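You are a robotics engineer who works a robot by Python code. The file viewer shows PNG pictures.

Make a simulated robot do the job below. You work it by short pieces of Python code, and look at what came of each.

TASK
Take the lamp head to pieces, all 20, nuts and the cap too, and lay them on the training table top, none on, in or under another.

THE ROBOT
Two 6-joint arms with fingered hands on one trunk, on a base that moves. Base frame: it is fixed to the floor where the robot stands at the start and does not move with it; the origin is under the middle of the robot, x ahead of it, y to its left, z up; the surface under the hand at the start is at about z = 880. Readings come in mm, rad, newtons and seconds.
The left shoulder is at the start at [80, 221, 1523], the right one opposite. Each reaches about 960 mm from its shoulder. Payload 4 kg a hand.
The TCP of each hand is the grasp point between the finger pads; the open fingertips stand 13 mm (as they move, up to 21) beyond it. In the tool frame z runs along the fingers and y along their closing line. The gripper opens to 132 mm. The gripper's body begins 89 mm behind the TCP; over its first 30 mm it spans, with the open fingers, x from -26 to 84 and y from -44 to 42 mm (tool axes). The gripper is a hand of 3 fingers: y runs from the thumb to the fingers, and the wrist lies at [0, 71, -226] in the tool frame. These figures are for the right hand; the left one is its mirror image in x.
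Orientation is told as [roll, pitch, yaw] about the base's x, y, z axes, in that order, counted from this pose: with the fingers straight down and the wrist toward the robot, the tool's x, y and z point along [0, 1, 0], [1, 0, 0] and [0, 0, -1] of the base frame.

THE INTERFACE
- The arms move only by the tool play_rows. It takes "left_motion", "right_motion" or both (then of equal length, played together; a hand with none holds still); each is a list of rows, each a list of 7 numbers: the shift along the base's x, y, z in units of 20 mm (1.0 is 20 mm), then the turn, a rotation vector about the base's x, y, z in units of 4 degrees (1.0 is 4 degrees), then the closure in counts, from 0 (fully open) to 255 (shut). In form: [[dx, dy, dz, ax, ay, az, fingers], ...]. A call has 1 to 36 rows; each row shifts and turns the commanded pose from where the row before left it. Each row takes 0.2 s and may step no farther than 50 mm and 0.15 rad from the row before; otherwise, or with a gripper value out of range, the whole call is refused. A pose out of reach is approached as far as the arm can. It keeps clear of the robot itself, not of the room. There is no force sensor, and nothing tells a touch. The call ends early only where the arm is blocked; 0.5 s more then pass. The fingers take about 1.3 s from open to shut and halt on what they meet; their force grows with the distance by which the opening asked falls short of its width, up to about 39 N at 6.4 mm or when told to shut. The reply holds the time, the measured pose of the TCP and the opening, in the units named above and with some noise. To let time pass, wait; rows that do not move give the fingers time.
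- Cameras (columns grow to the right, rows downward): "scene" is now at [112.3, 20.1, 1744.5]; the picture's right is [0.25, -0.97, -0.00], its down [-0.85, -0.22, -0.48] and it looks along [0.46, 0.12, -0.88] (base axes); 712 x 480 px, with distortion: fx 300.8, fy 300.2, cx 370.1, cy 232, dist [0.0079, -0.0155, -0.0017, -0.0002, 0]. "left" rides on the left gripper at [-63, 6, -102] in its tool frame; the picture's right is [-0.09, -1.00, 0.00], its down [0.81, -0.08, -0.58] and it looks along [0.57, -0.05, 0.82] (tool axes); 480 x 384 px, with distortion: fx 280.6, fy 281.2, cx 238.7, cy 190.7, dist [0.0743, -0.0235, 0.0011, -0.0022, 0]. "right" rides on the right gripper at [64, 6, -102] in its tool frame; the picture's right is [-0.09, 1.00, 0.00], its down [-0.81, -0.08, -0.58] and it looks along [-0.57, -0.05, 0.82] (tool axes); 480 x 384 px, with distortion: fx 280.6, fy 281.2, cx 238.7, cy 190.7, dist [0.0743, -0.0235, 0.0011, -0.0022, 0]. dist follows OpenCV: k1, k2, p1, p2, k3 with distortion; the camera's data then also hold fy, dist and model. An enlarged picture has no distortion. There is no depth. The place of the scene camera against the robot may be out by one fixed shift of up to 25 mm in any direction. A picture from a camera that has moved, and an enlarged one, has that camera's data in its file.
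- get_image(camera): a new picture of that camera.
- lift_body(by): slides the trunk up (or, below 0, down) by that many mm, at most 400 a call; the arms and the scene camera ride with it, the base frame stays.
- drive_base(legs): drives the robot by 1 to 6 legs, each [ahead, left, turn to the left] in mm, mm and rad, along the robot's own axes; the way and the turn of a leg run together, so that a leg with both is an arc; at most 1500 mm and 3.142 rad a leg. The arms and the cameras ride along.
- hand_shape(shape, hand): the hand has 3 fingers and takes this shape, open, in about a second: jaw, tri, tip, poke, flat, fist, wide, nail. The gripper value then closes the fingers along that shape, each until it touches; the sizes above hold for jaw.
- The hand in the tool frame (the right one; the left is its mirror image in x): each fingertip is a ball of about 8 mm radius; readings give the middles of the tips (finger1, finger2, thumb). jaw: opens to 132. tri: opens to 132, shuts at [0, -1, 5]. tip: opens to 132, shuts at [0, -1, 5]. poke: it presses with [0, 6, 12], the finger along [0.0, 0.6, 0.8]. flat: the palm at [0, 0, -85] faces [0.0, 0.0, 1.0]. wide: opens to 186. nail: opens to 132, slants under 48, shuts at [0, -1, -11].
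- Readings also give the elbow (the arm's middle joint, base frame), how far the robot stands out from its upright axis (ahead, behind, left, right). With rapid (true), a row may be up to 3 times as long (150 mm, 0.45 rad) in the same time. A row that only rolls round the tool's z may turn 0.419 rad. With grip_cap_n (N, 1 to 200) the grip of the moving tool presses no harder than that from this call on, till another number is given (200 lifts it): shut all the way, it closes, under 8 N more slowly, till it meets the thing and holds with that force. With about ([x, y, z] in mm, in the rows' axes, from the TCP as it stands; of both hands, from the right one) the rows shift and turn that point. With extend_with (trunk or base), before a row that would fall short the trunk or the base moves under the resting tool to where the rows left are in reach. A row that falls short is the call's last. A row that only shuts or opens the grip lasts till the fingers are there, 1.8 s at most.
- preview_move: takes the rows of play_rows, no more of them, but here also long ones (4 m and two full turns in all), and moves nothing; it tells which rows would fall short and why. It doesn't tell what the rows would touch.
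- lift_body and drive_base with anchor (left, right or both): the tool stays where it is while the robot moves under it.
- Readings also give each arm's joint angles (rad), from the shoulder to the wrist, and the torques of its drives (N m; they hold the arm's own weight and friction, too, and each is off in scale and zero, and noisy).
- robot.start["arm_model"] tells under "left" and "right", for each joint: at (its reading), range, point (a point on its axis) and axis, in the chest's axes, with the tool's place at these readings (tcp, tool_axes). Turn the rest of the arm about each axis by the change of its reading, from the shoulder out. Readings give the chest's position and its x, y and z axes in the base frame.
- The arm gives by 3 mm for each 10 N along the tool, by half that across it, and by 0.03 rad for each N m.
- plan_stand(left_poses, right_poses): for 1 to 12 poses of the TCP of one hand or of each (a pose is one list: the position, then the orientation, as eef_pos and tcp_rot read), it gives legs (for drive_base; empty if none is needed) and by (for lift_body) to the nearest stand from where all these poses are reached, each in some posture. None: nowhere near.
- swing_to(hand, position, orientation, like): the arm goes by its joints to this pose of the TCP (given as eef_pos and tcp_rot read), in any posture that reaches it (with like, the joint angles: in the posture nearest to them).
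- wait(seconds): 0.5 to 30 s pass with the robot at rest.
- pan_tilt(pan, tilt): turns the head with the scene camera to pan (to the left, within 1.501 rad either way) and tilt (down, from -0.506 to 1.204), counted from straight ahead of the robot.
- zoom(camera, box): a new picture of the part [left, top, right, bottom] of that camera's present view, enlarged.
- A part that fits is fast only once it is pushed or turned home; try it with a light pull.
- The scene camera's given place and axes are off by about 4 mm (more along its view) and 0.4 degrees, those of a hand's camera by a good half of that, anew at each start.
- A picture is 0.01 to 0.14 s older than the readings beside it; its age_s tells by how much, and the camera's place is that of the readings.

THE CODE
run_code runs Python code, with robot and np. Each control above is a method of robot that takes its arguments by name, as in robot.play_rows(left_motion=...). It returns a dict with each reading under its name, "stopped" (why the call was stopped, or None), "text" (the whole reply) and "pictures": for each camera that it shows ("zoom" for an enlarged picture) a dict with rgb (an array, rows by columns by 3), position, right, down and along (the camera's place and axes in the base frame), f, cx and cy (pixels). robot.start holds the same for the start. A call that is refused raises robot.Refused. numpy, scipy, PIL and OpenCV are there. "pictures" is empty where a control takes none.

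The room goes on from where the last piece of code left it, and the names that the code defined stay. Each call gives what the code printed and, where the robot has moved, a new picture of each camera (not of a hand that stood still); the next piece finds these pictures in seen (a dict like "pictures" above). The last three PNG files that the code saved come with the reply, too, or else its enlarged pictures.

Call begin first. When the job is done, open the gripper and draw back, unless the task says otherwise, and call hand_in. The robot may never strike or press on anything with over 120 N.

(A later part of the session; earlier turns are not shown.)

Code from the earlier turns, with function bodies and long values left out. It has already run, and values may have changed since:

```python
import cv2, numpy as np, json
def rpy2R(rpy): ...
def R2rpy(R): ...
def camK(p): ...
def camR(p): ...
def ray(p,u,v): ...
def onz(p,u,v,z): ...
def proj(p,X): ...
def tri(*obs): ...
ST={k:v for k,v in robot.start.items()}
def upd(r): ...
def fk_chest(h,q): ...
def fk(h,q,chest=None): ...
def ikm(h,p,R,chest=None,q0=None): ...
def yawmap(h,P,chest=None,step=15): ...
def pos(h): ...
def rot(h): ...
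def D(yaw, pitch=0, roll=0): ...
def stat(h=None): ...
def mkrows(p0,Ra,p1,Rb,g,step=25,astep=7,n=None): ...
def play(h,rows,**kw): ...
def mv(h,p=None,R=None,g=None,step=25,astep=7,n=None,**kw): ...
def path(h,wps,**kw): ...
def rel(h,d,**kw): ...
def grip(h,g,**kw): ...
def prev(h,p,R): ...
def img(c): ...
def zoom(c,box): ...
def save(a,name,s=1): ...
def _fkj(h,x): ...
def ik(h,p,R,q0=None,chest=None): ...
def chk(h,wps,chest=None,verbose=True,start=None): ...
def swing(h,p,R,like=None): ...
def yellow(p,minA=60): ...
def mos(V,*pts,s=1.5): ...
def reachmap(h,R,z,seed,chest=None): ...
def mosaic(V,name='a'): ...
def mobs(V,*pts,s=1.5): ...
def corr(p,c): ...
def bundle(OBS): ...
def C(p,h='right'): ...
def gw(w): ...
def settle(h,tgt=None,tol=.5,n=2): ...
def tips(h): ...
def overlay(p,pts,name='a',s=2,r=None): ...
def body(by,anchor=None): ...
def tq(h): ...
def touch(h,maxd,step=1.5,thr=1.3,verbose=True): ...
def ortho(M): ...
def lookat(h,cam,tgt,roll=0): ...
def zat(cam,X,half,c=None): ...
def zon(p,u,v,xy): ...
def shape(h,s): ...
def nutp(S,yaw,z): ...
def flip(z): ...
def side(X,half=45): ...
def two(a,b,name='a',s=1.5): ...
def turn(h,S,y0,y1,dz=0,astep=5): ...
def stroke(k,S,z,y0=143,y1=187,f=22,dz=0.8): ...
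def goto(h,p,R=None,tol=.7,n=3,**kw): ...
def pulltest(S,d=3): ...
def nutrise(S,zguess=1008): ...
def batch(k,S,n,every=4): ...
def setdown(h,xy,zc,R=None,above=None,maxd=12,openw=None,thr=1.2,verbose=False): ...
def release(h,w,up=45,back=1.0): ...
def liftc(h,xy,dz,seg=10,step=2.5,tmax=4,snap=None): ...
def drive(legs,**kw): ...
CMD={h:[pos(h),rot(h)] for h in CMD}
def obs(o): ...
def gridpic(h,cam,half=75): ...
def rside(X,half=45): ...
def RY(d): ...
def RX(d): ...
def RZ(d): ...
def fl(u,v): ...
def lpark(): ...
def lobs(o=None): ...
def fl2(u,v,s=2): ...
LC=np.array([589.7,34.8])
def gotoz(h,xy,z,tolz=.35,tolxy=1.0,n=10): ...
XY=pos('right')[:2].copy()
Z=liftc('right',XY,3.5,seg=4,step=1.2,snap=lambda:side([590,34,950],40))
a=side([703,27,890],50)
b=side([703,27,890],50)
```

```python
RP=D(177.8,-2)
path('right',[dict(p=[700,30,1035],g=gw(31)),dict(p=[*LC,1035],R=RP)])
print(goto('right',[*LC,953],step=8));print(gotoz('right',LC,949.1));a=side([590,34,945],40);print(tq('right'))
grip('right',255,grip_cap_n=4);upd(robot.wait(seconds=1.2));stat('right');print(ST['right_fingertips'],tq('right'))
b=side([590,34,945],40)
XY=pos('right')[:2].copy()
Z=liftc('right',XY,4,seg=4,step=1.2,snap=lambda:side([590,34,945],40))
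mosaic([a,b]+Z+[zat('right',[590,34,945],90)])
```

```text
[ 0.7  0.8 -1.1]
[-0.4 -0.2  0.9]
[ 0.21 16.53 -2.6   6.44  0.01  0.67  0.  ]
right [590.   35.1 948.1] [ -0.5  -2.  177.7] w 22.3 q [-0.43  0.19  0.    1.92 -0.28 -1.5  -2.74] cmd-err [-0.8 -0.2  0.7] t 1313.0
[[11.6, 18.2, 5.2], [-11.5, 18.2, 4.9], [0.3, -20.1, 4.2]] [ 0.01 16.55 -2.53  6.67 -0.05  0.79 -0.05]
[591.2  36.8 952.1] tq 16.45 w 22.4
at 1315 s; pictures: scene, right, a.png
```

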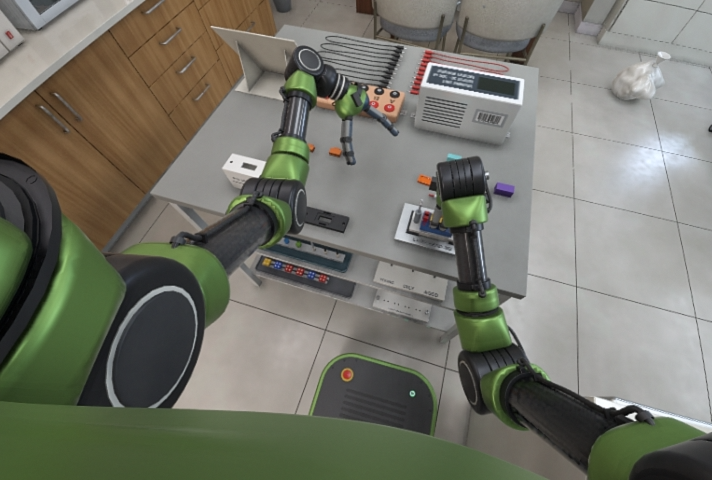

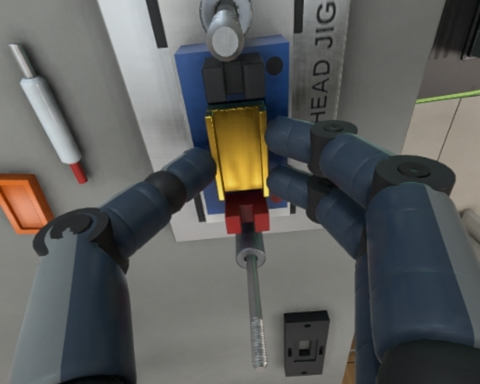

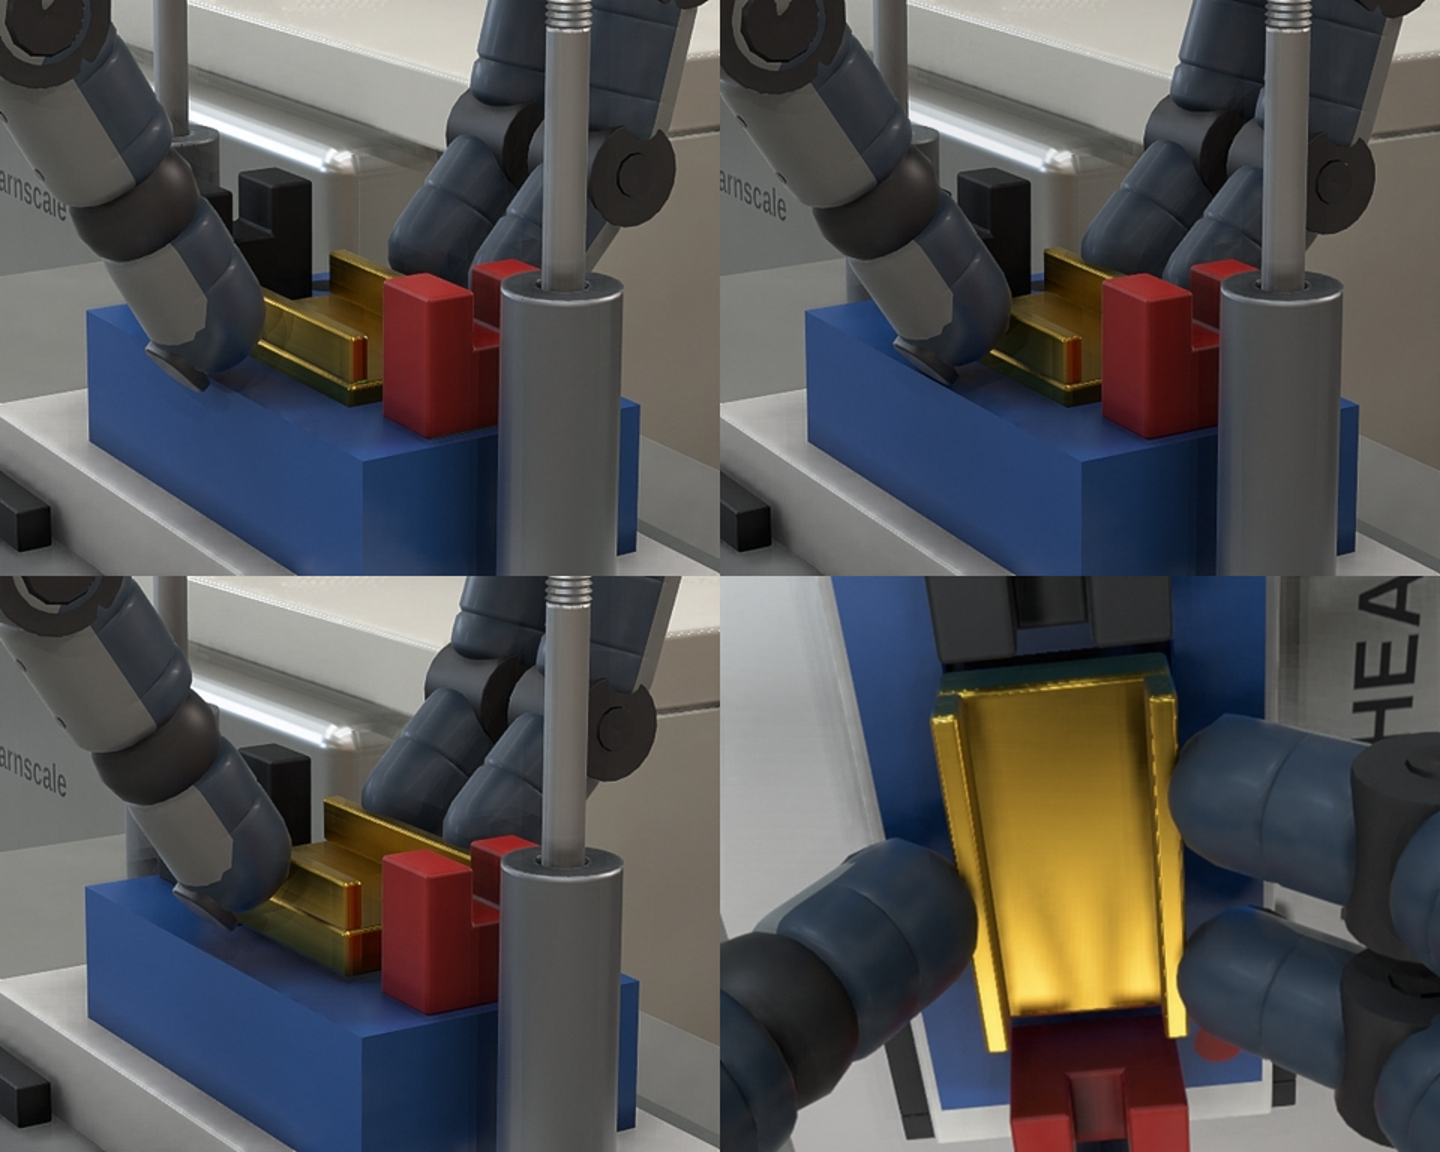

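```python
mv('right',[590,35,980],step=3);a=side([590,34,960],50);print(ST['right_width'])
path('right',[dict(p=[630,33,984],step=8),dict(p=[640,-40,984],R=D(168,-2),step=12)])
hit=setdown('right',[610,-135],897,D(160,-2))
if hit:
    release('right',36,up=50,back=1.2);two(a,img('right'))
```

```text
22.4
setdown True 14.78 [(900.5, 902.5, 14.57), (899.0, 899.8, 14.66), (897.5, 900.1, 14.26), (896.0, 898.6, 14.14), (894.5, 898.0, 12.81)]
at 1333 s; pictures: scene, right, a.png
```

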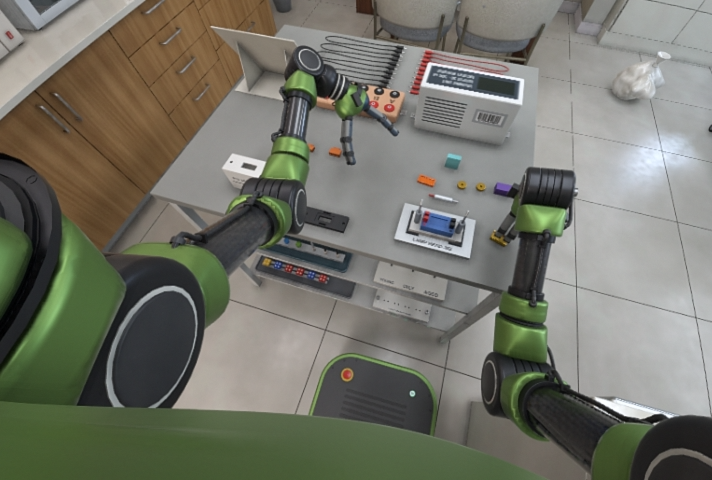

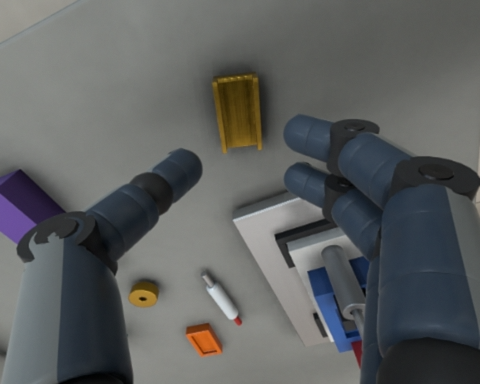

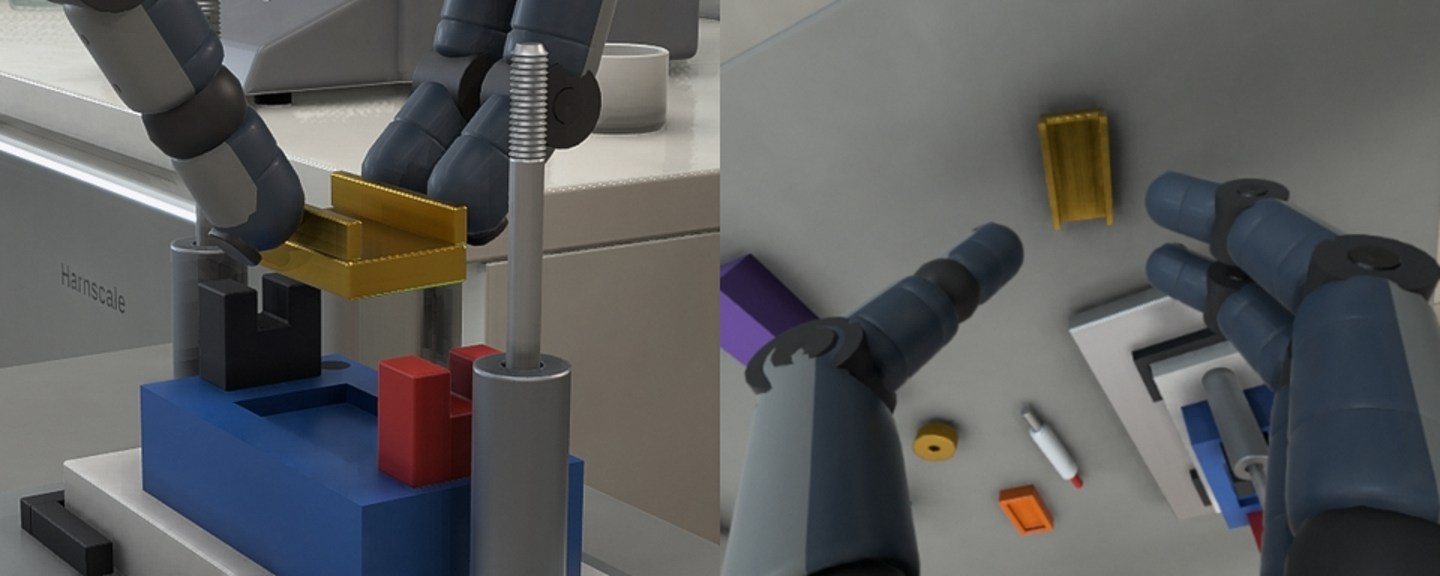

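```python
path('right',[dict(p=[615,-110,1040],g=gw(60)),dict(p=[590,45,1040],R=D(178))]);robot.wait(seconds=.5)
t=C(zat('right',[590,34,950],110))
def box(c,lx,ly,yaw=-2.3): return [np.array(c)+RZ(yaw)@[sx*lx/2,sy*ly/2,0] for sx in(-1,1) for sy in(-1,1)]
HB=np.array([588.3,1.0,954.8]);HR=np.array([591.0,68.6,954.8])
overlay(t,box(HB,21.5,11)+box(HR,21.5,11)+box([590,34.6,934.5],45.5,84),'a',2);
```

```text
at 1337 s; pictures: scene, right, a.png
```

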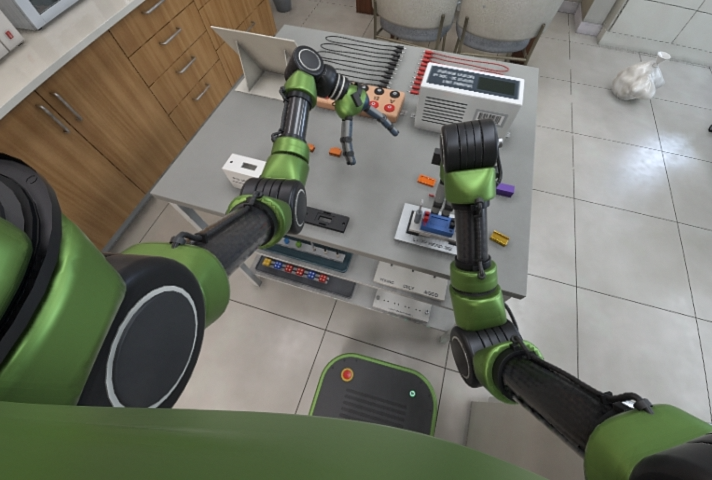

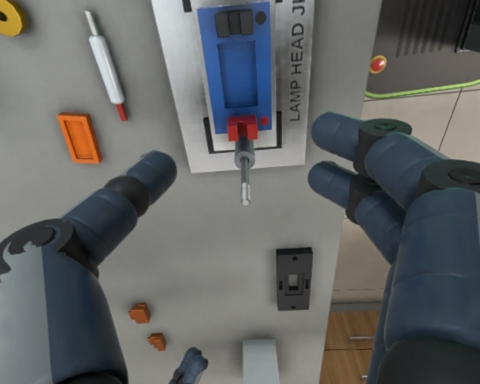

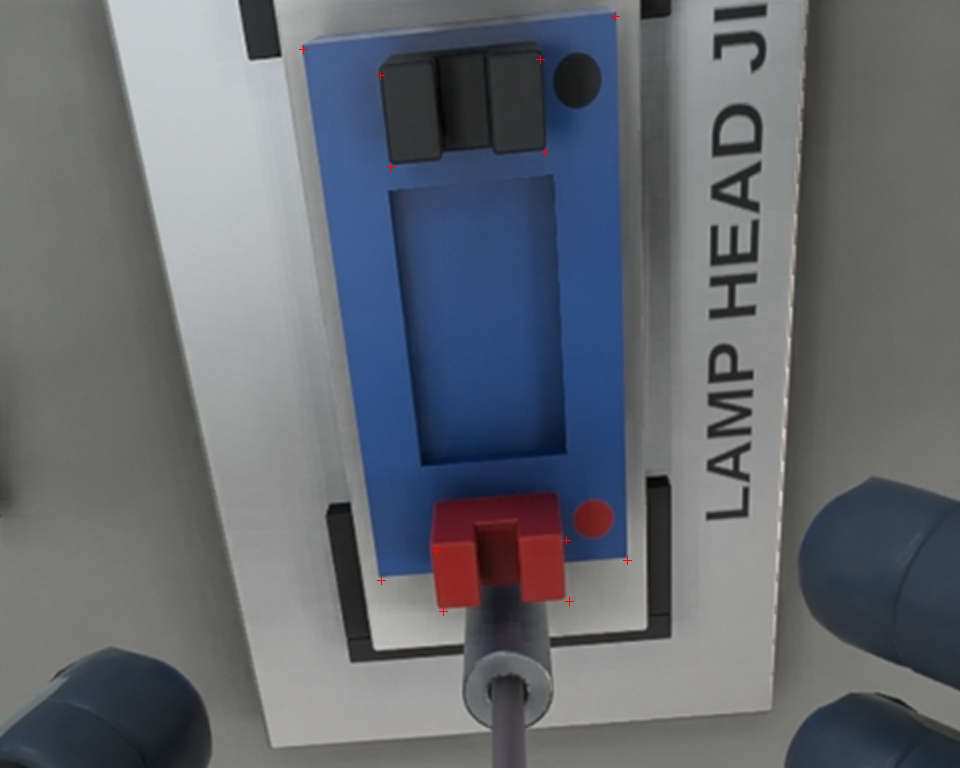

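```python
HB=np.array([588.2,0.6]);HR=np.array([591.5,68.0])
RB=D(157.6,-2);PB=HB-6*RB[:2,0]
mv('right',[*PB,1035],RB,g=gw(30));grip('right',gw(30))
print(goto('right',[*PB,965],step=8));print(goto('right',[*PB,952.3],step=3));a=zat('right',[*HB,950],90)
grip('right',255,grip_cap_n=5);upd(robot.wait(seconds=1.2));stat('right');print(ST['right_fingertips'],tq('right'))
b=zat('right',[*HB,950],90)
XY=pos('right')[:2].copy()
Z=liftc('right',XY,5,seg=5,step=1.2,snap=lambda:side([*HB,948],40))
mosaic([a,b]+Z+[zat('right',[*HB,950],90)])
```

```text
[-0.31 -0.65 -1.1 ]
[-0.51  1.25  0.2 ]
right [591.    5.3 952.2] [ -0.2  -2.  157.8] w 11.6 q [-0.41  0.2   0.    1.92 -0.45 -1.62 -2.48] cmd-err [-0.1 -0.5  1.7] t 1351.4
[[11.7, 18.2, 4.9], [-12.4, 0.7, 3.1], [0.1, -15.6, 3.6]] [-0.36 15.05 -2.69  6.21  0.12  0.31 -0.03]
[590.4   6.4 957.1] tq 16.48 w 10.9
at 1353 s; pictures: scene, right, a.png
```

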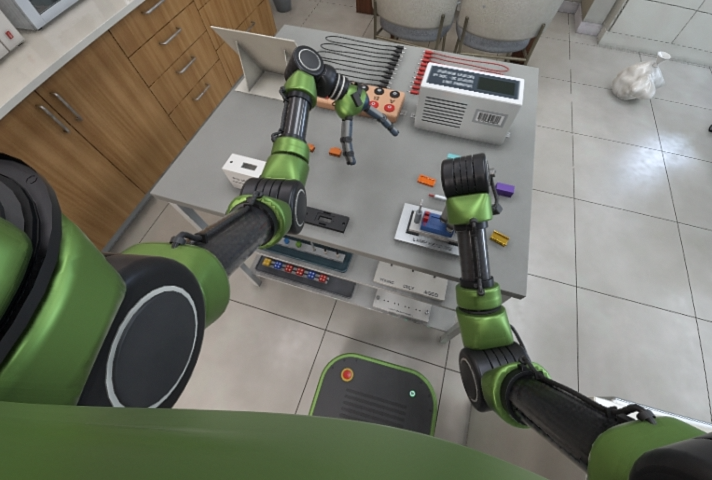

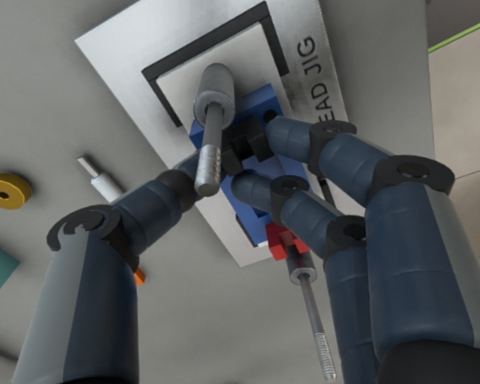

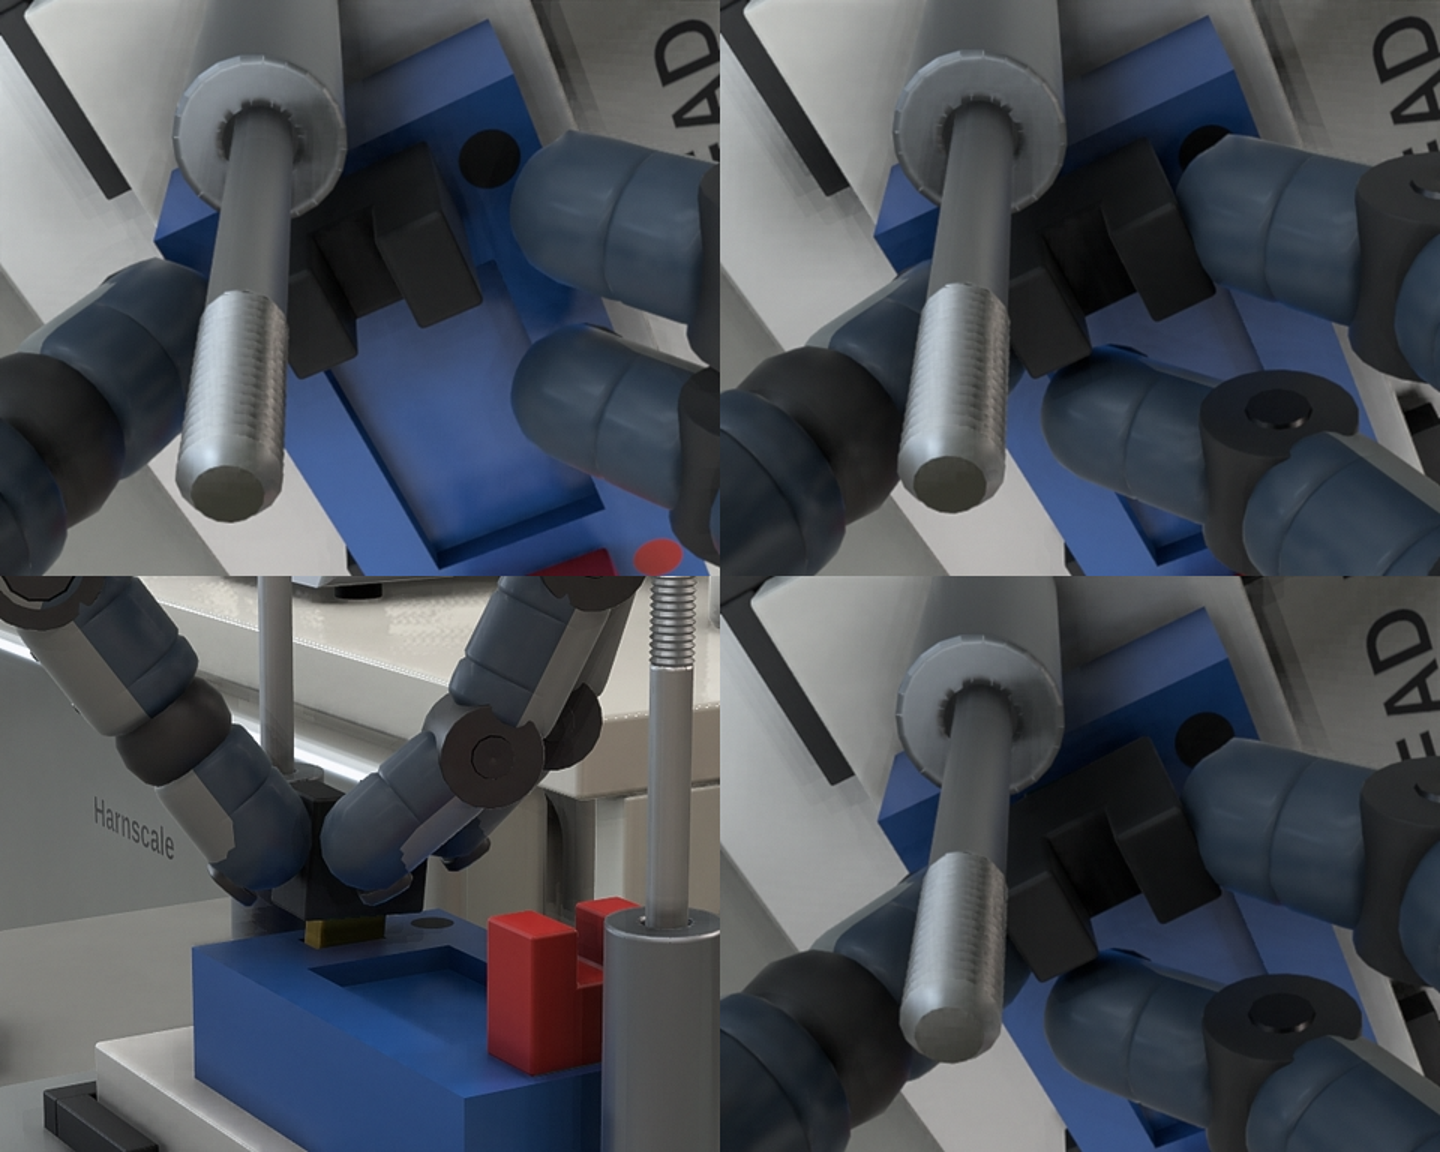

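```python
Z=liftc('right',XY,18,seg=6,step=1.5,tmax=3,snap=lambda:side([*HB,952],40))
mosaic(Z+[zat('right',[*HB,965],90)]);print(ST['right_fingertips'])
```

```text
[591.    6.  963.7] tq 16.49 w 10.8
[591.6   5.8 969.8] tq 16.51 w 10.9
[591.1   5.6 975.7] tq 16.81 w 10.9
[[11.7, 18.2, 4.9], [-12.4, 0.7, 3.1], [-0.3, -16.0, 4.8]]
at 1359 s; pictures: scene, right, a.png
```

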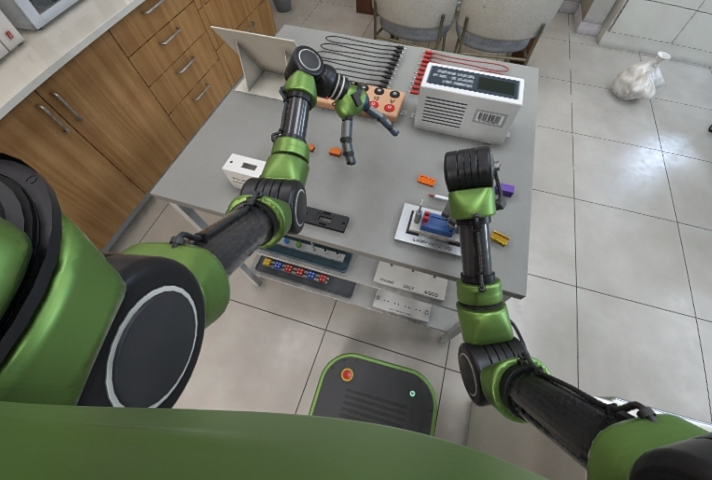

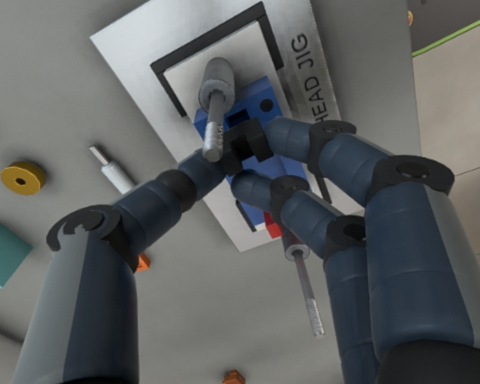

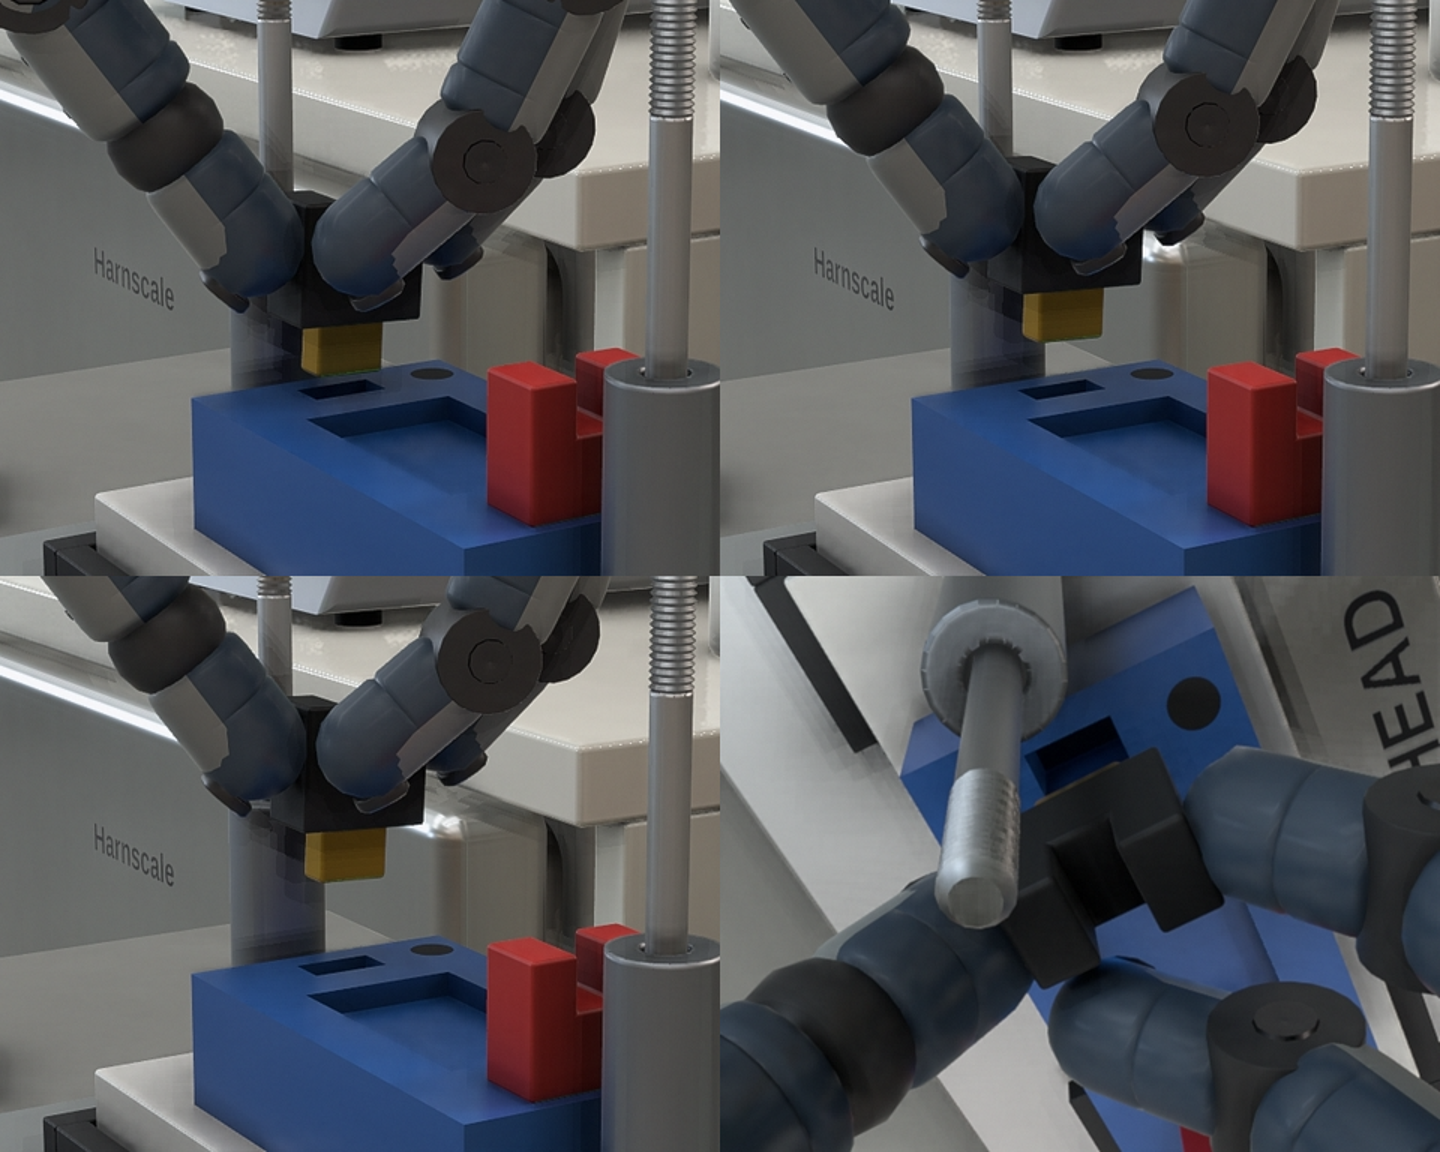

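```python
Rt=RX(25)@D(150,-2)
w=[dict(p=[591,15,1000],step=5),dict(p=[591,15,1055],step=10),dict(p=[560,-110,1055],R=D(150,-2)),dict(p=[540,-125,980],R=Rt,astep=4),dict(p=[540,-125,900])]
print(chk('right',w))
```

```text
chk [ 591.   15. 1000.] [-0.43  0.28  0.    1.96 -0.47 -1.73 -2.53] 0.0
chk [ 591.   15. 1055.] [-0.43  0.37  0.    2.02 -0.49 -1.87 -2.6 ] 0.0
chk [ 560. -110. 1055.] [-0.17  0.25  0.    2.22 -0.43 -1.9  -2.71] 0.0
chk [ 540. -125.  980.] [ 0.15  0.05  0.    2.18  0.14 -1.68 -2.59] 0.0
chk [ 540. -125.  900.] [ 0.15 -0.04  0.    2.03  0.14 -1.43 -2.62] 0.0
True
at 1359 s; pictures: none, as the robot has not moved
```

```python
path('right',w[:4]);print(ST['right_width'])
hit=setdown('right',[540,-125],902)
a=img('right')
if hit:
    rel('right',[0,0,1.2]);grip('right',gw(24));grip('right',gw(36));upd(robot.wait(seconds=.7));b=img('right')
    rel('right',[0,0,50],step=10);mosaic([a,b,img('right')])
```

```text
10.9
setdown True 11.09 [(905.5, 909.2, 11.07), (904.0, 907.0, 9.92), (902.5, 907.5, 9.91), (901.0, 906.8, 8.81)]
at 1376 s; pictures: scene, right, a.png
```

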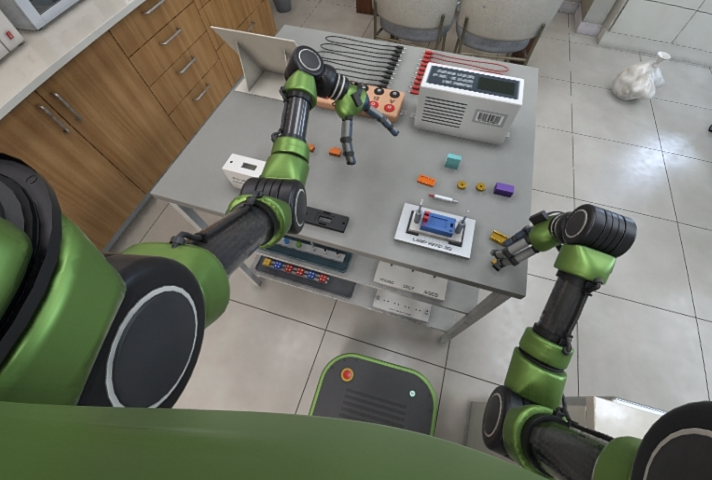

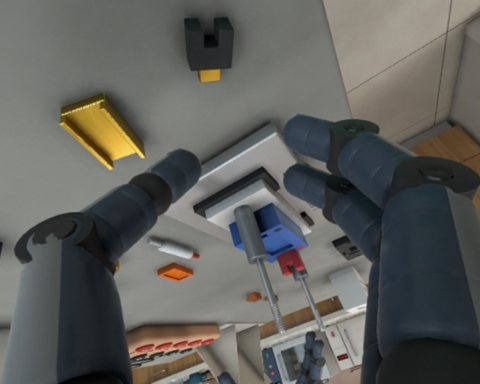

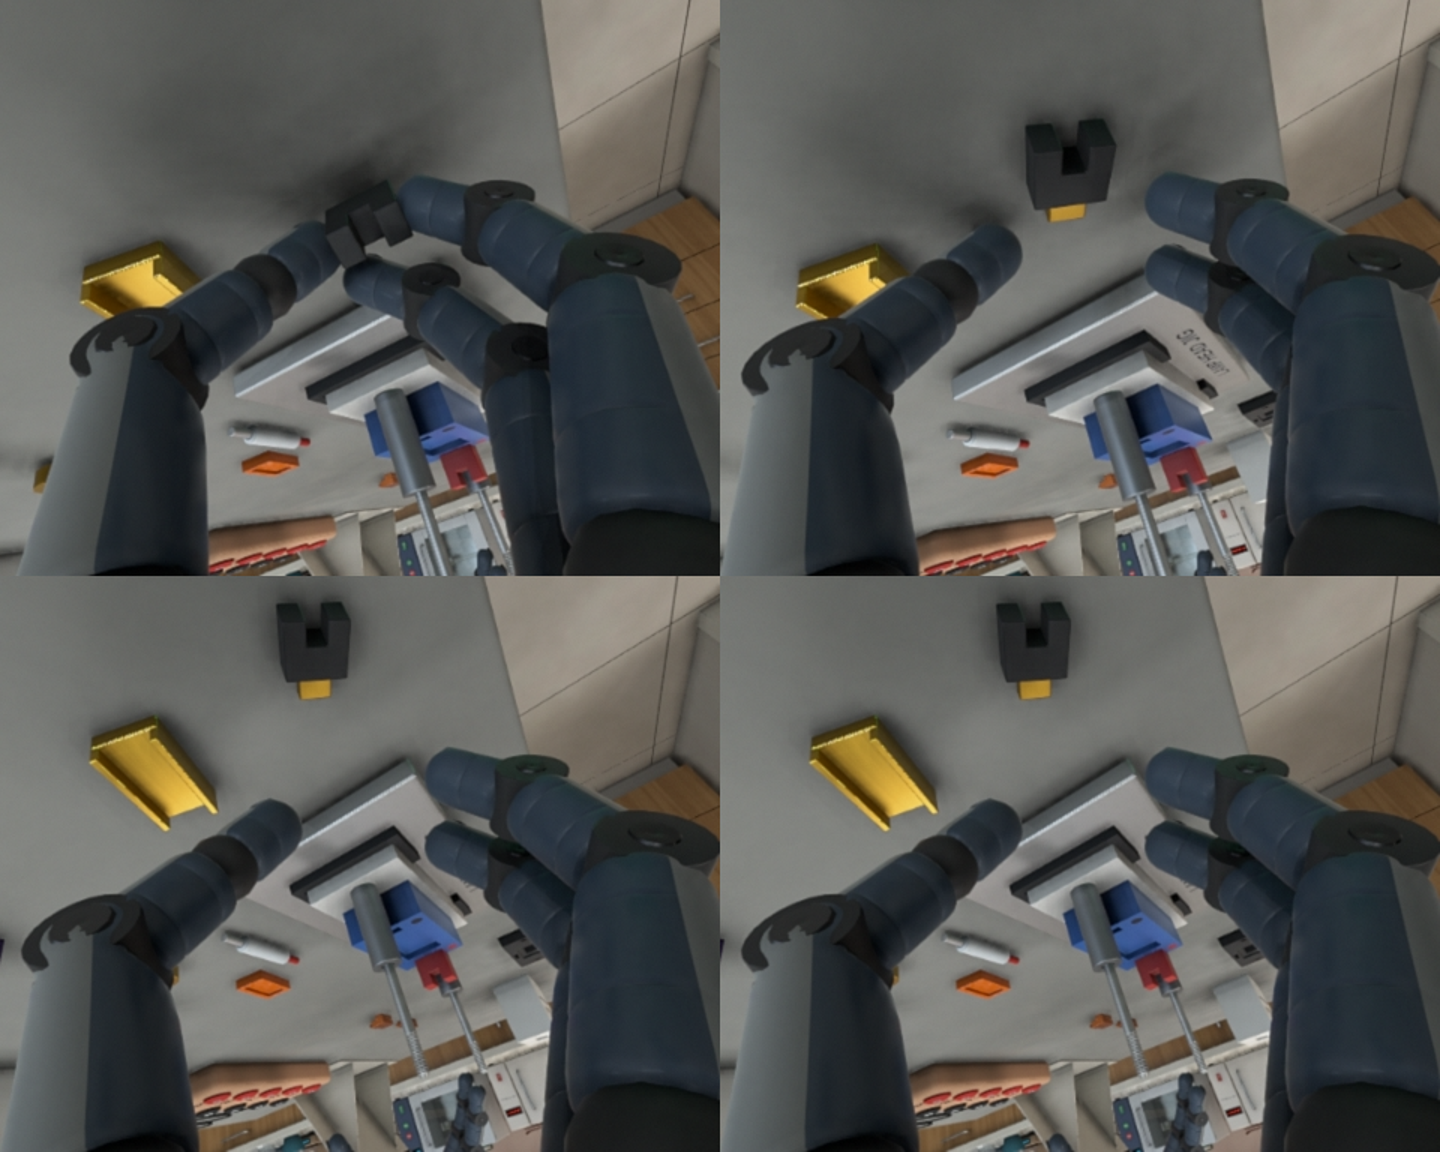

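```python
path('right',[dict(p=[550,-120,1045],R=D(160,-2),astep=5),dict(p=[590,60,1040],R=D(180,-2),g=gw(30))])
best=None
for y in (197.8,196,194,192,190):
    Rr=D(y,-2);Pr=HR+6*Rr[:2,0];q1=ik('right',[*Pr,952],Rr)[0];q2=ik('right',[*Pr,1035],Rr)[0];print(y,q1[6],q2[6])
    if best is None and min(q1[6],q2[6])>-2.975: best=y
Rr=D(best,-2);Pr=HR+6*Rr[:2,0];print(best,ST['right_joint angles'],ik('right',pos('right'),rot('right'))[0])
mv('right',[*Pr,1030],Rr,astep=4);grip('right',gw(30))
print(goto('right',[*Pr,965],step=8));a=side([*HR,950],40)
print(goto('right',[*Pr,952.3],step=3));stat('right');b=zat('right',[*HR,950],90);two(a,b)
```

```text
197.8 -3.035404896531986 -3.0525391954800845
196 -3.0044388938038264 -3.0265271403642315
194 -2.970122860046821 -2.99768283364475
192 -2.9359256841332706 -2.968910850186338
190 -2.9018705696411082 -2.940222166842767
192 [-0.485, 0.351, 0.0, 2.014, -0.293, -1.747, -2.803] [-0.48  0.36  0.    2.   -0.29 -1.74 -2.8 ]
[-0.55 -0.37  1.  ]
[-1.35 -1.27 -0.1 ]
right [594.1  63.4 952.4] [  -0.1   -2.  -168.3] w 31.2 q [-0.46  0.22  0.    1.89 -0.15 -1.47 -2.93] cmd-err [0.3 0.7 3.6] t 1390.9
at 1391 s; pictures: scene, right, a.png
```

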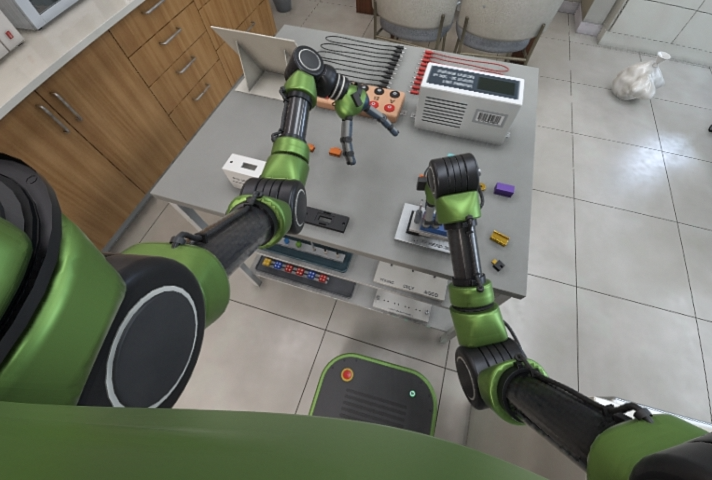

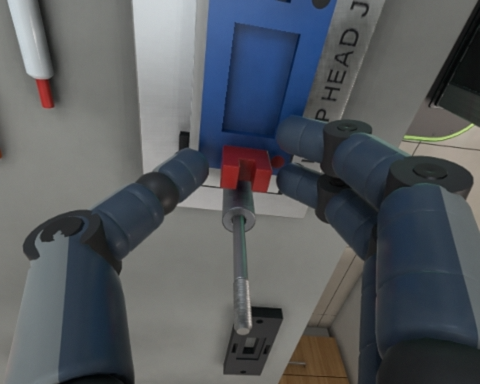

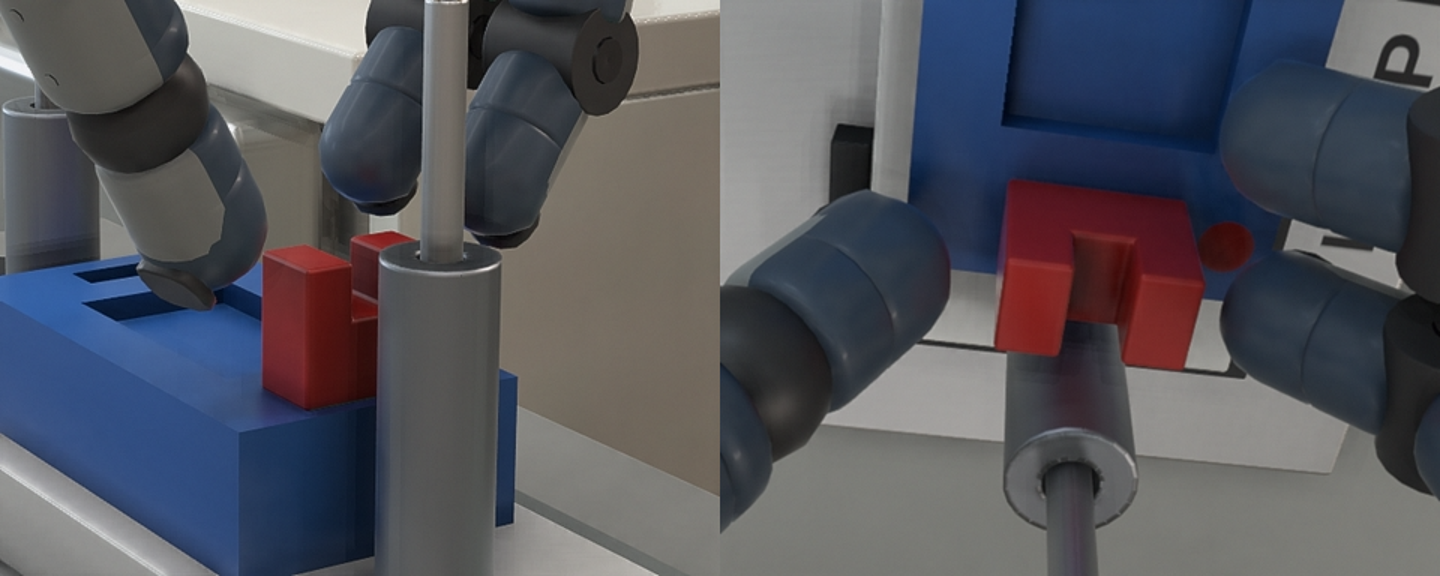

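```python
print(gotoz('right',Pr,952.3,tolz=1,tolxy=.9,n=5))
grip('right',255,grip_cap_n=5);upd(robot.wait(seconds=1.2));stat('right');print(ST['right_fingertips'],tq('right'))
b=zat('right',[*HR,950],90)
XY=pos('right')[:2].copy()
Z=liftc('right',XY,18,seg=6,step=1.5,tmax=3,snap=lambda:side([*HR,952],40))
mosaic([b,Z[0],Z[-1],zat('right',[*HR,965],90)])
```

```text
[-0.05  0.73  0.7 ]
right [592.8  61.4 951.5] [   0.    -2.1 -168.3] w 13.0 q [-0.46  0.22  0.    1.9  -0.15 -1.46 -2.93] cmd-err [-0.1 -0.5  2.8] t 1394.2
[[12.4, 3.7, 2.6], [-11.9, 17.0, 5.3], [0.3, -15.6, 3.7]] [ 0.05 16.58 -2.53  6.39  0.16  0.63 -0.02]
[590.5  61.3 957.6] tq 16.99 w 13.0
[593.6  61.  963.9] tq 17.07 w 13.0
[592.6  62.7 969.8] tq 16.64 w 13.0
at 1400 s; pictures: scene, right, a.png
```

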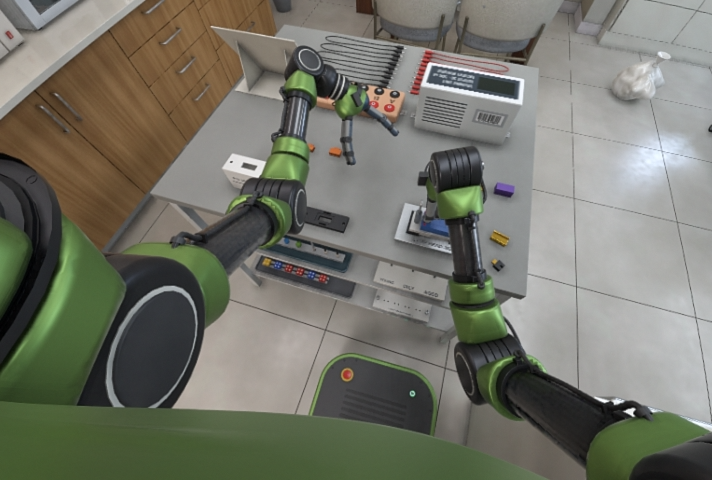

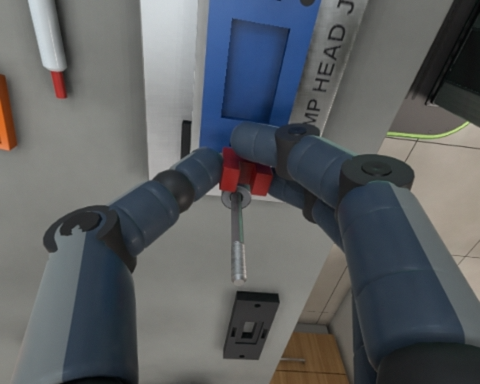

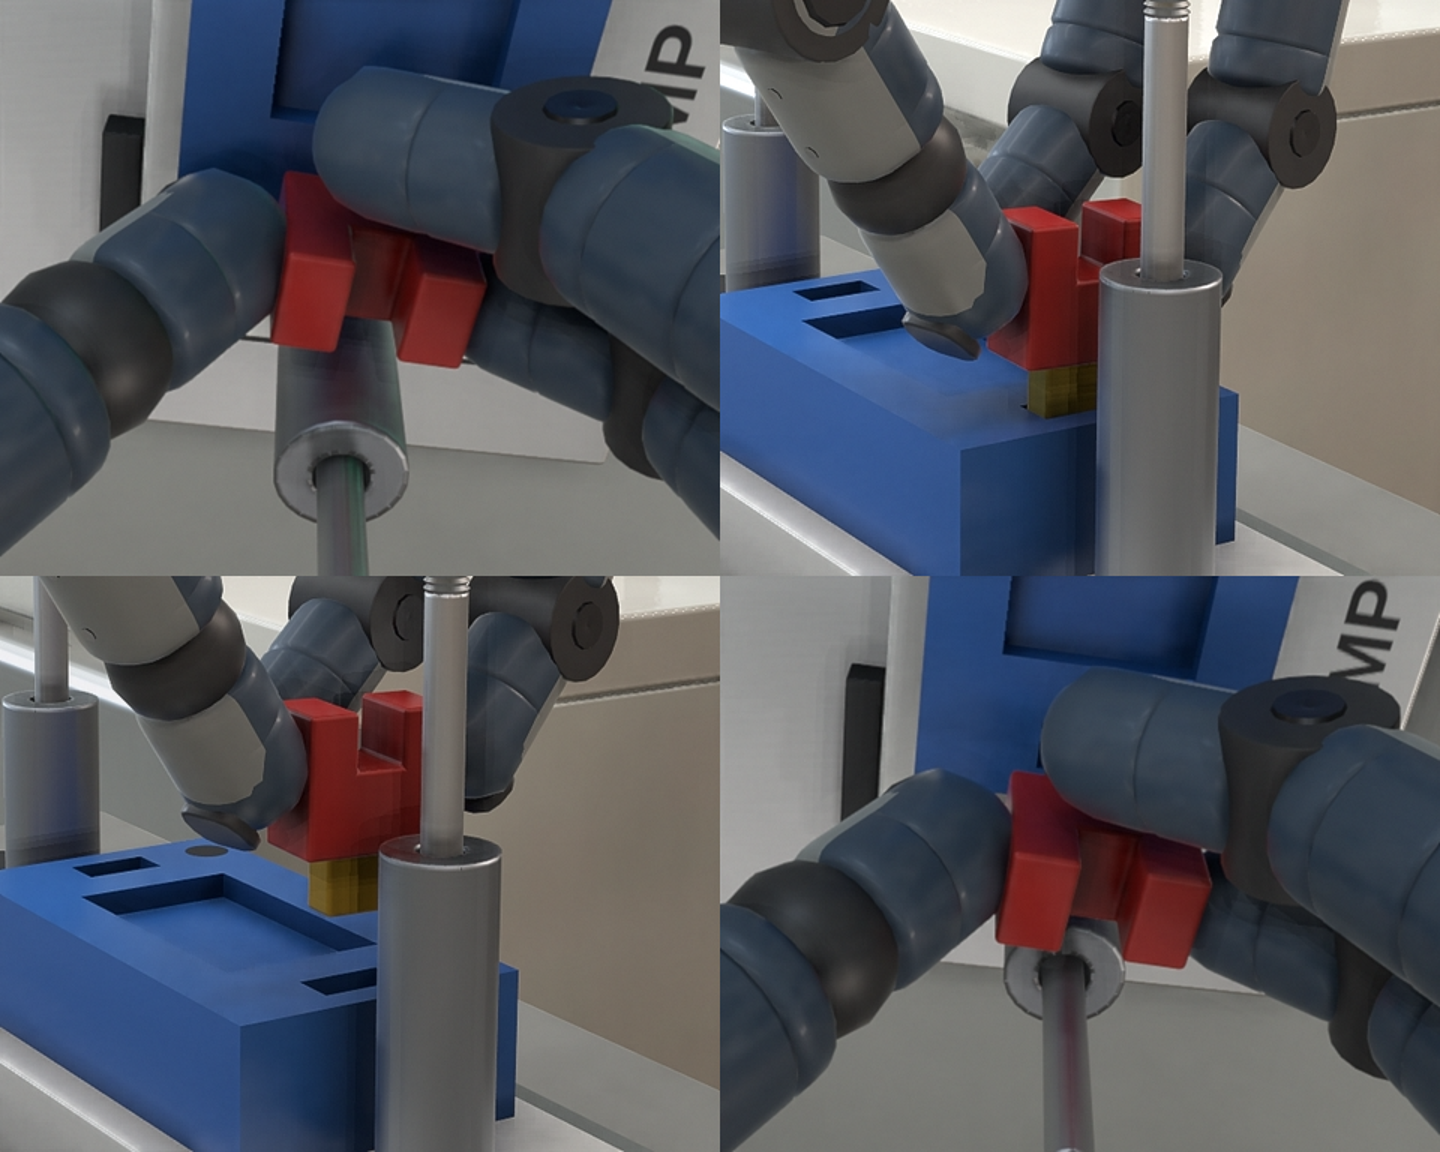

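```python
lpark()
Rt=RX(-22)@D(180,-2)
w=[dict(p=[592,50,1000],R=D(188,-2),step=5),dict(p=[592,50,1055],step=10),dict(p=[690,175,1055],R=D(180,-2)),dict(p=[700,180,980],R=Rt,astep=4),dict(p=[700,180,900])]
assert chk('right',w)
path('right',w[:4]);print(ST['right_width'])
hit=setdown('right',[700,180],904)
a=img('right')
if hit:
    rel('right',[0,0,1.2]);grip('right',gw(24));grip('right',gw(36));upd(robot.wait(seconds=.7));b=img('right')
    rel('right',[0,0,50],step=10);mosaic([a,b,img('right')])
```

```text
chk [ 592.   50. 1000.] [-0.43  0.28  0.    1.96 -0.17 -1.6  -2.92] 0.0
chk [ 592.   50. 1055.] [-0.43  0.37  0.    2.02 -0.18 -1.75 -2.94] 0.0
chk [ 690.  175. 1055.] [-0.57  0.7   0.    1.43 -0.34 -1.55 -2.67] 0.0
chk [700. 180. 980.] [-0.68  0.81  0.    0.95 -0.67 -1.42 -2.61] 0.0
chk [700. 180. 900.] [-0.68  0.83  0.    0.68 -0.71 -1.23 -2.45] 0.0
13.2
setdown True 26.62 [(907.5, 910.4, 26.91), (906.0, 908.3, 26.9), (904.5, 907.8, 27.08), (903.0, 906.0, 24.5)]
at 1421 s; pictures: scene, right, left, a.png
```

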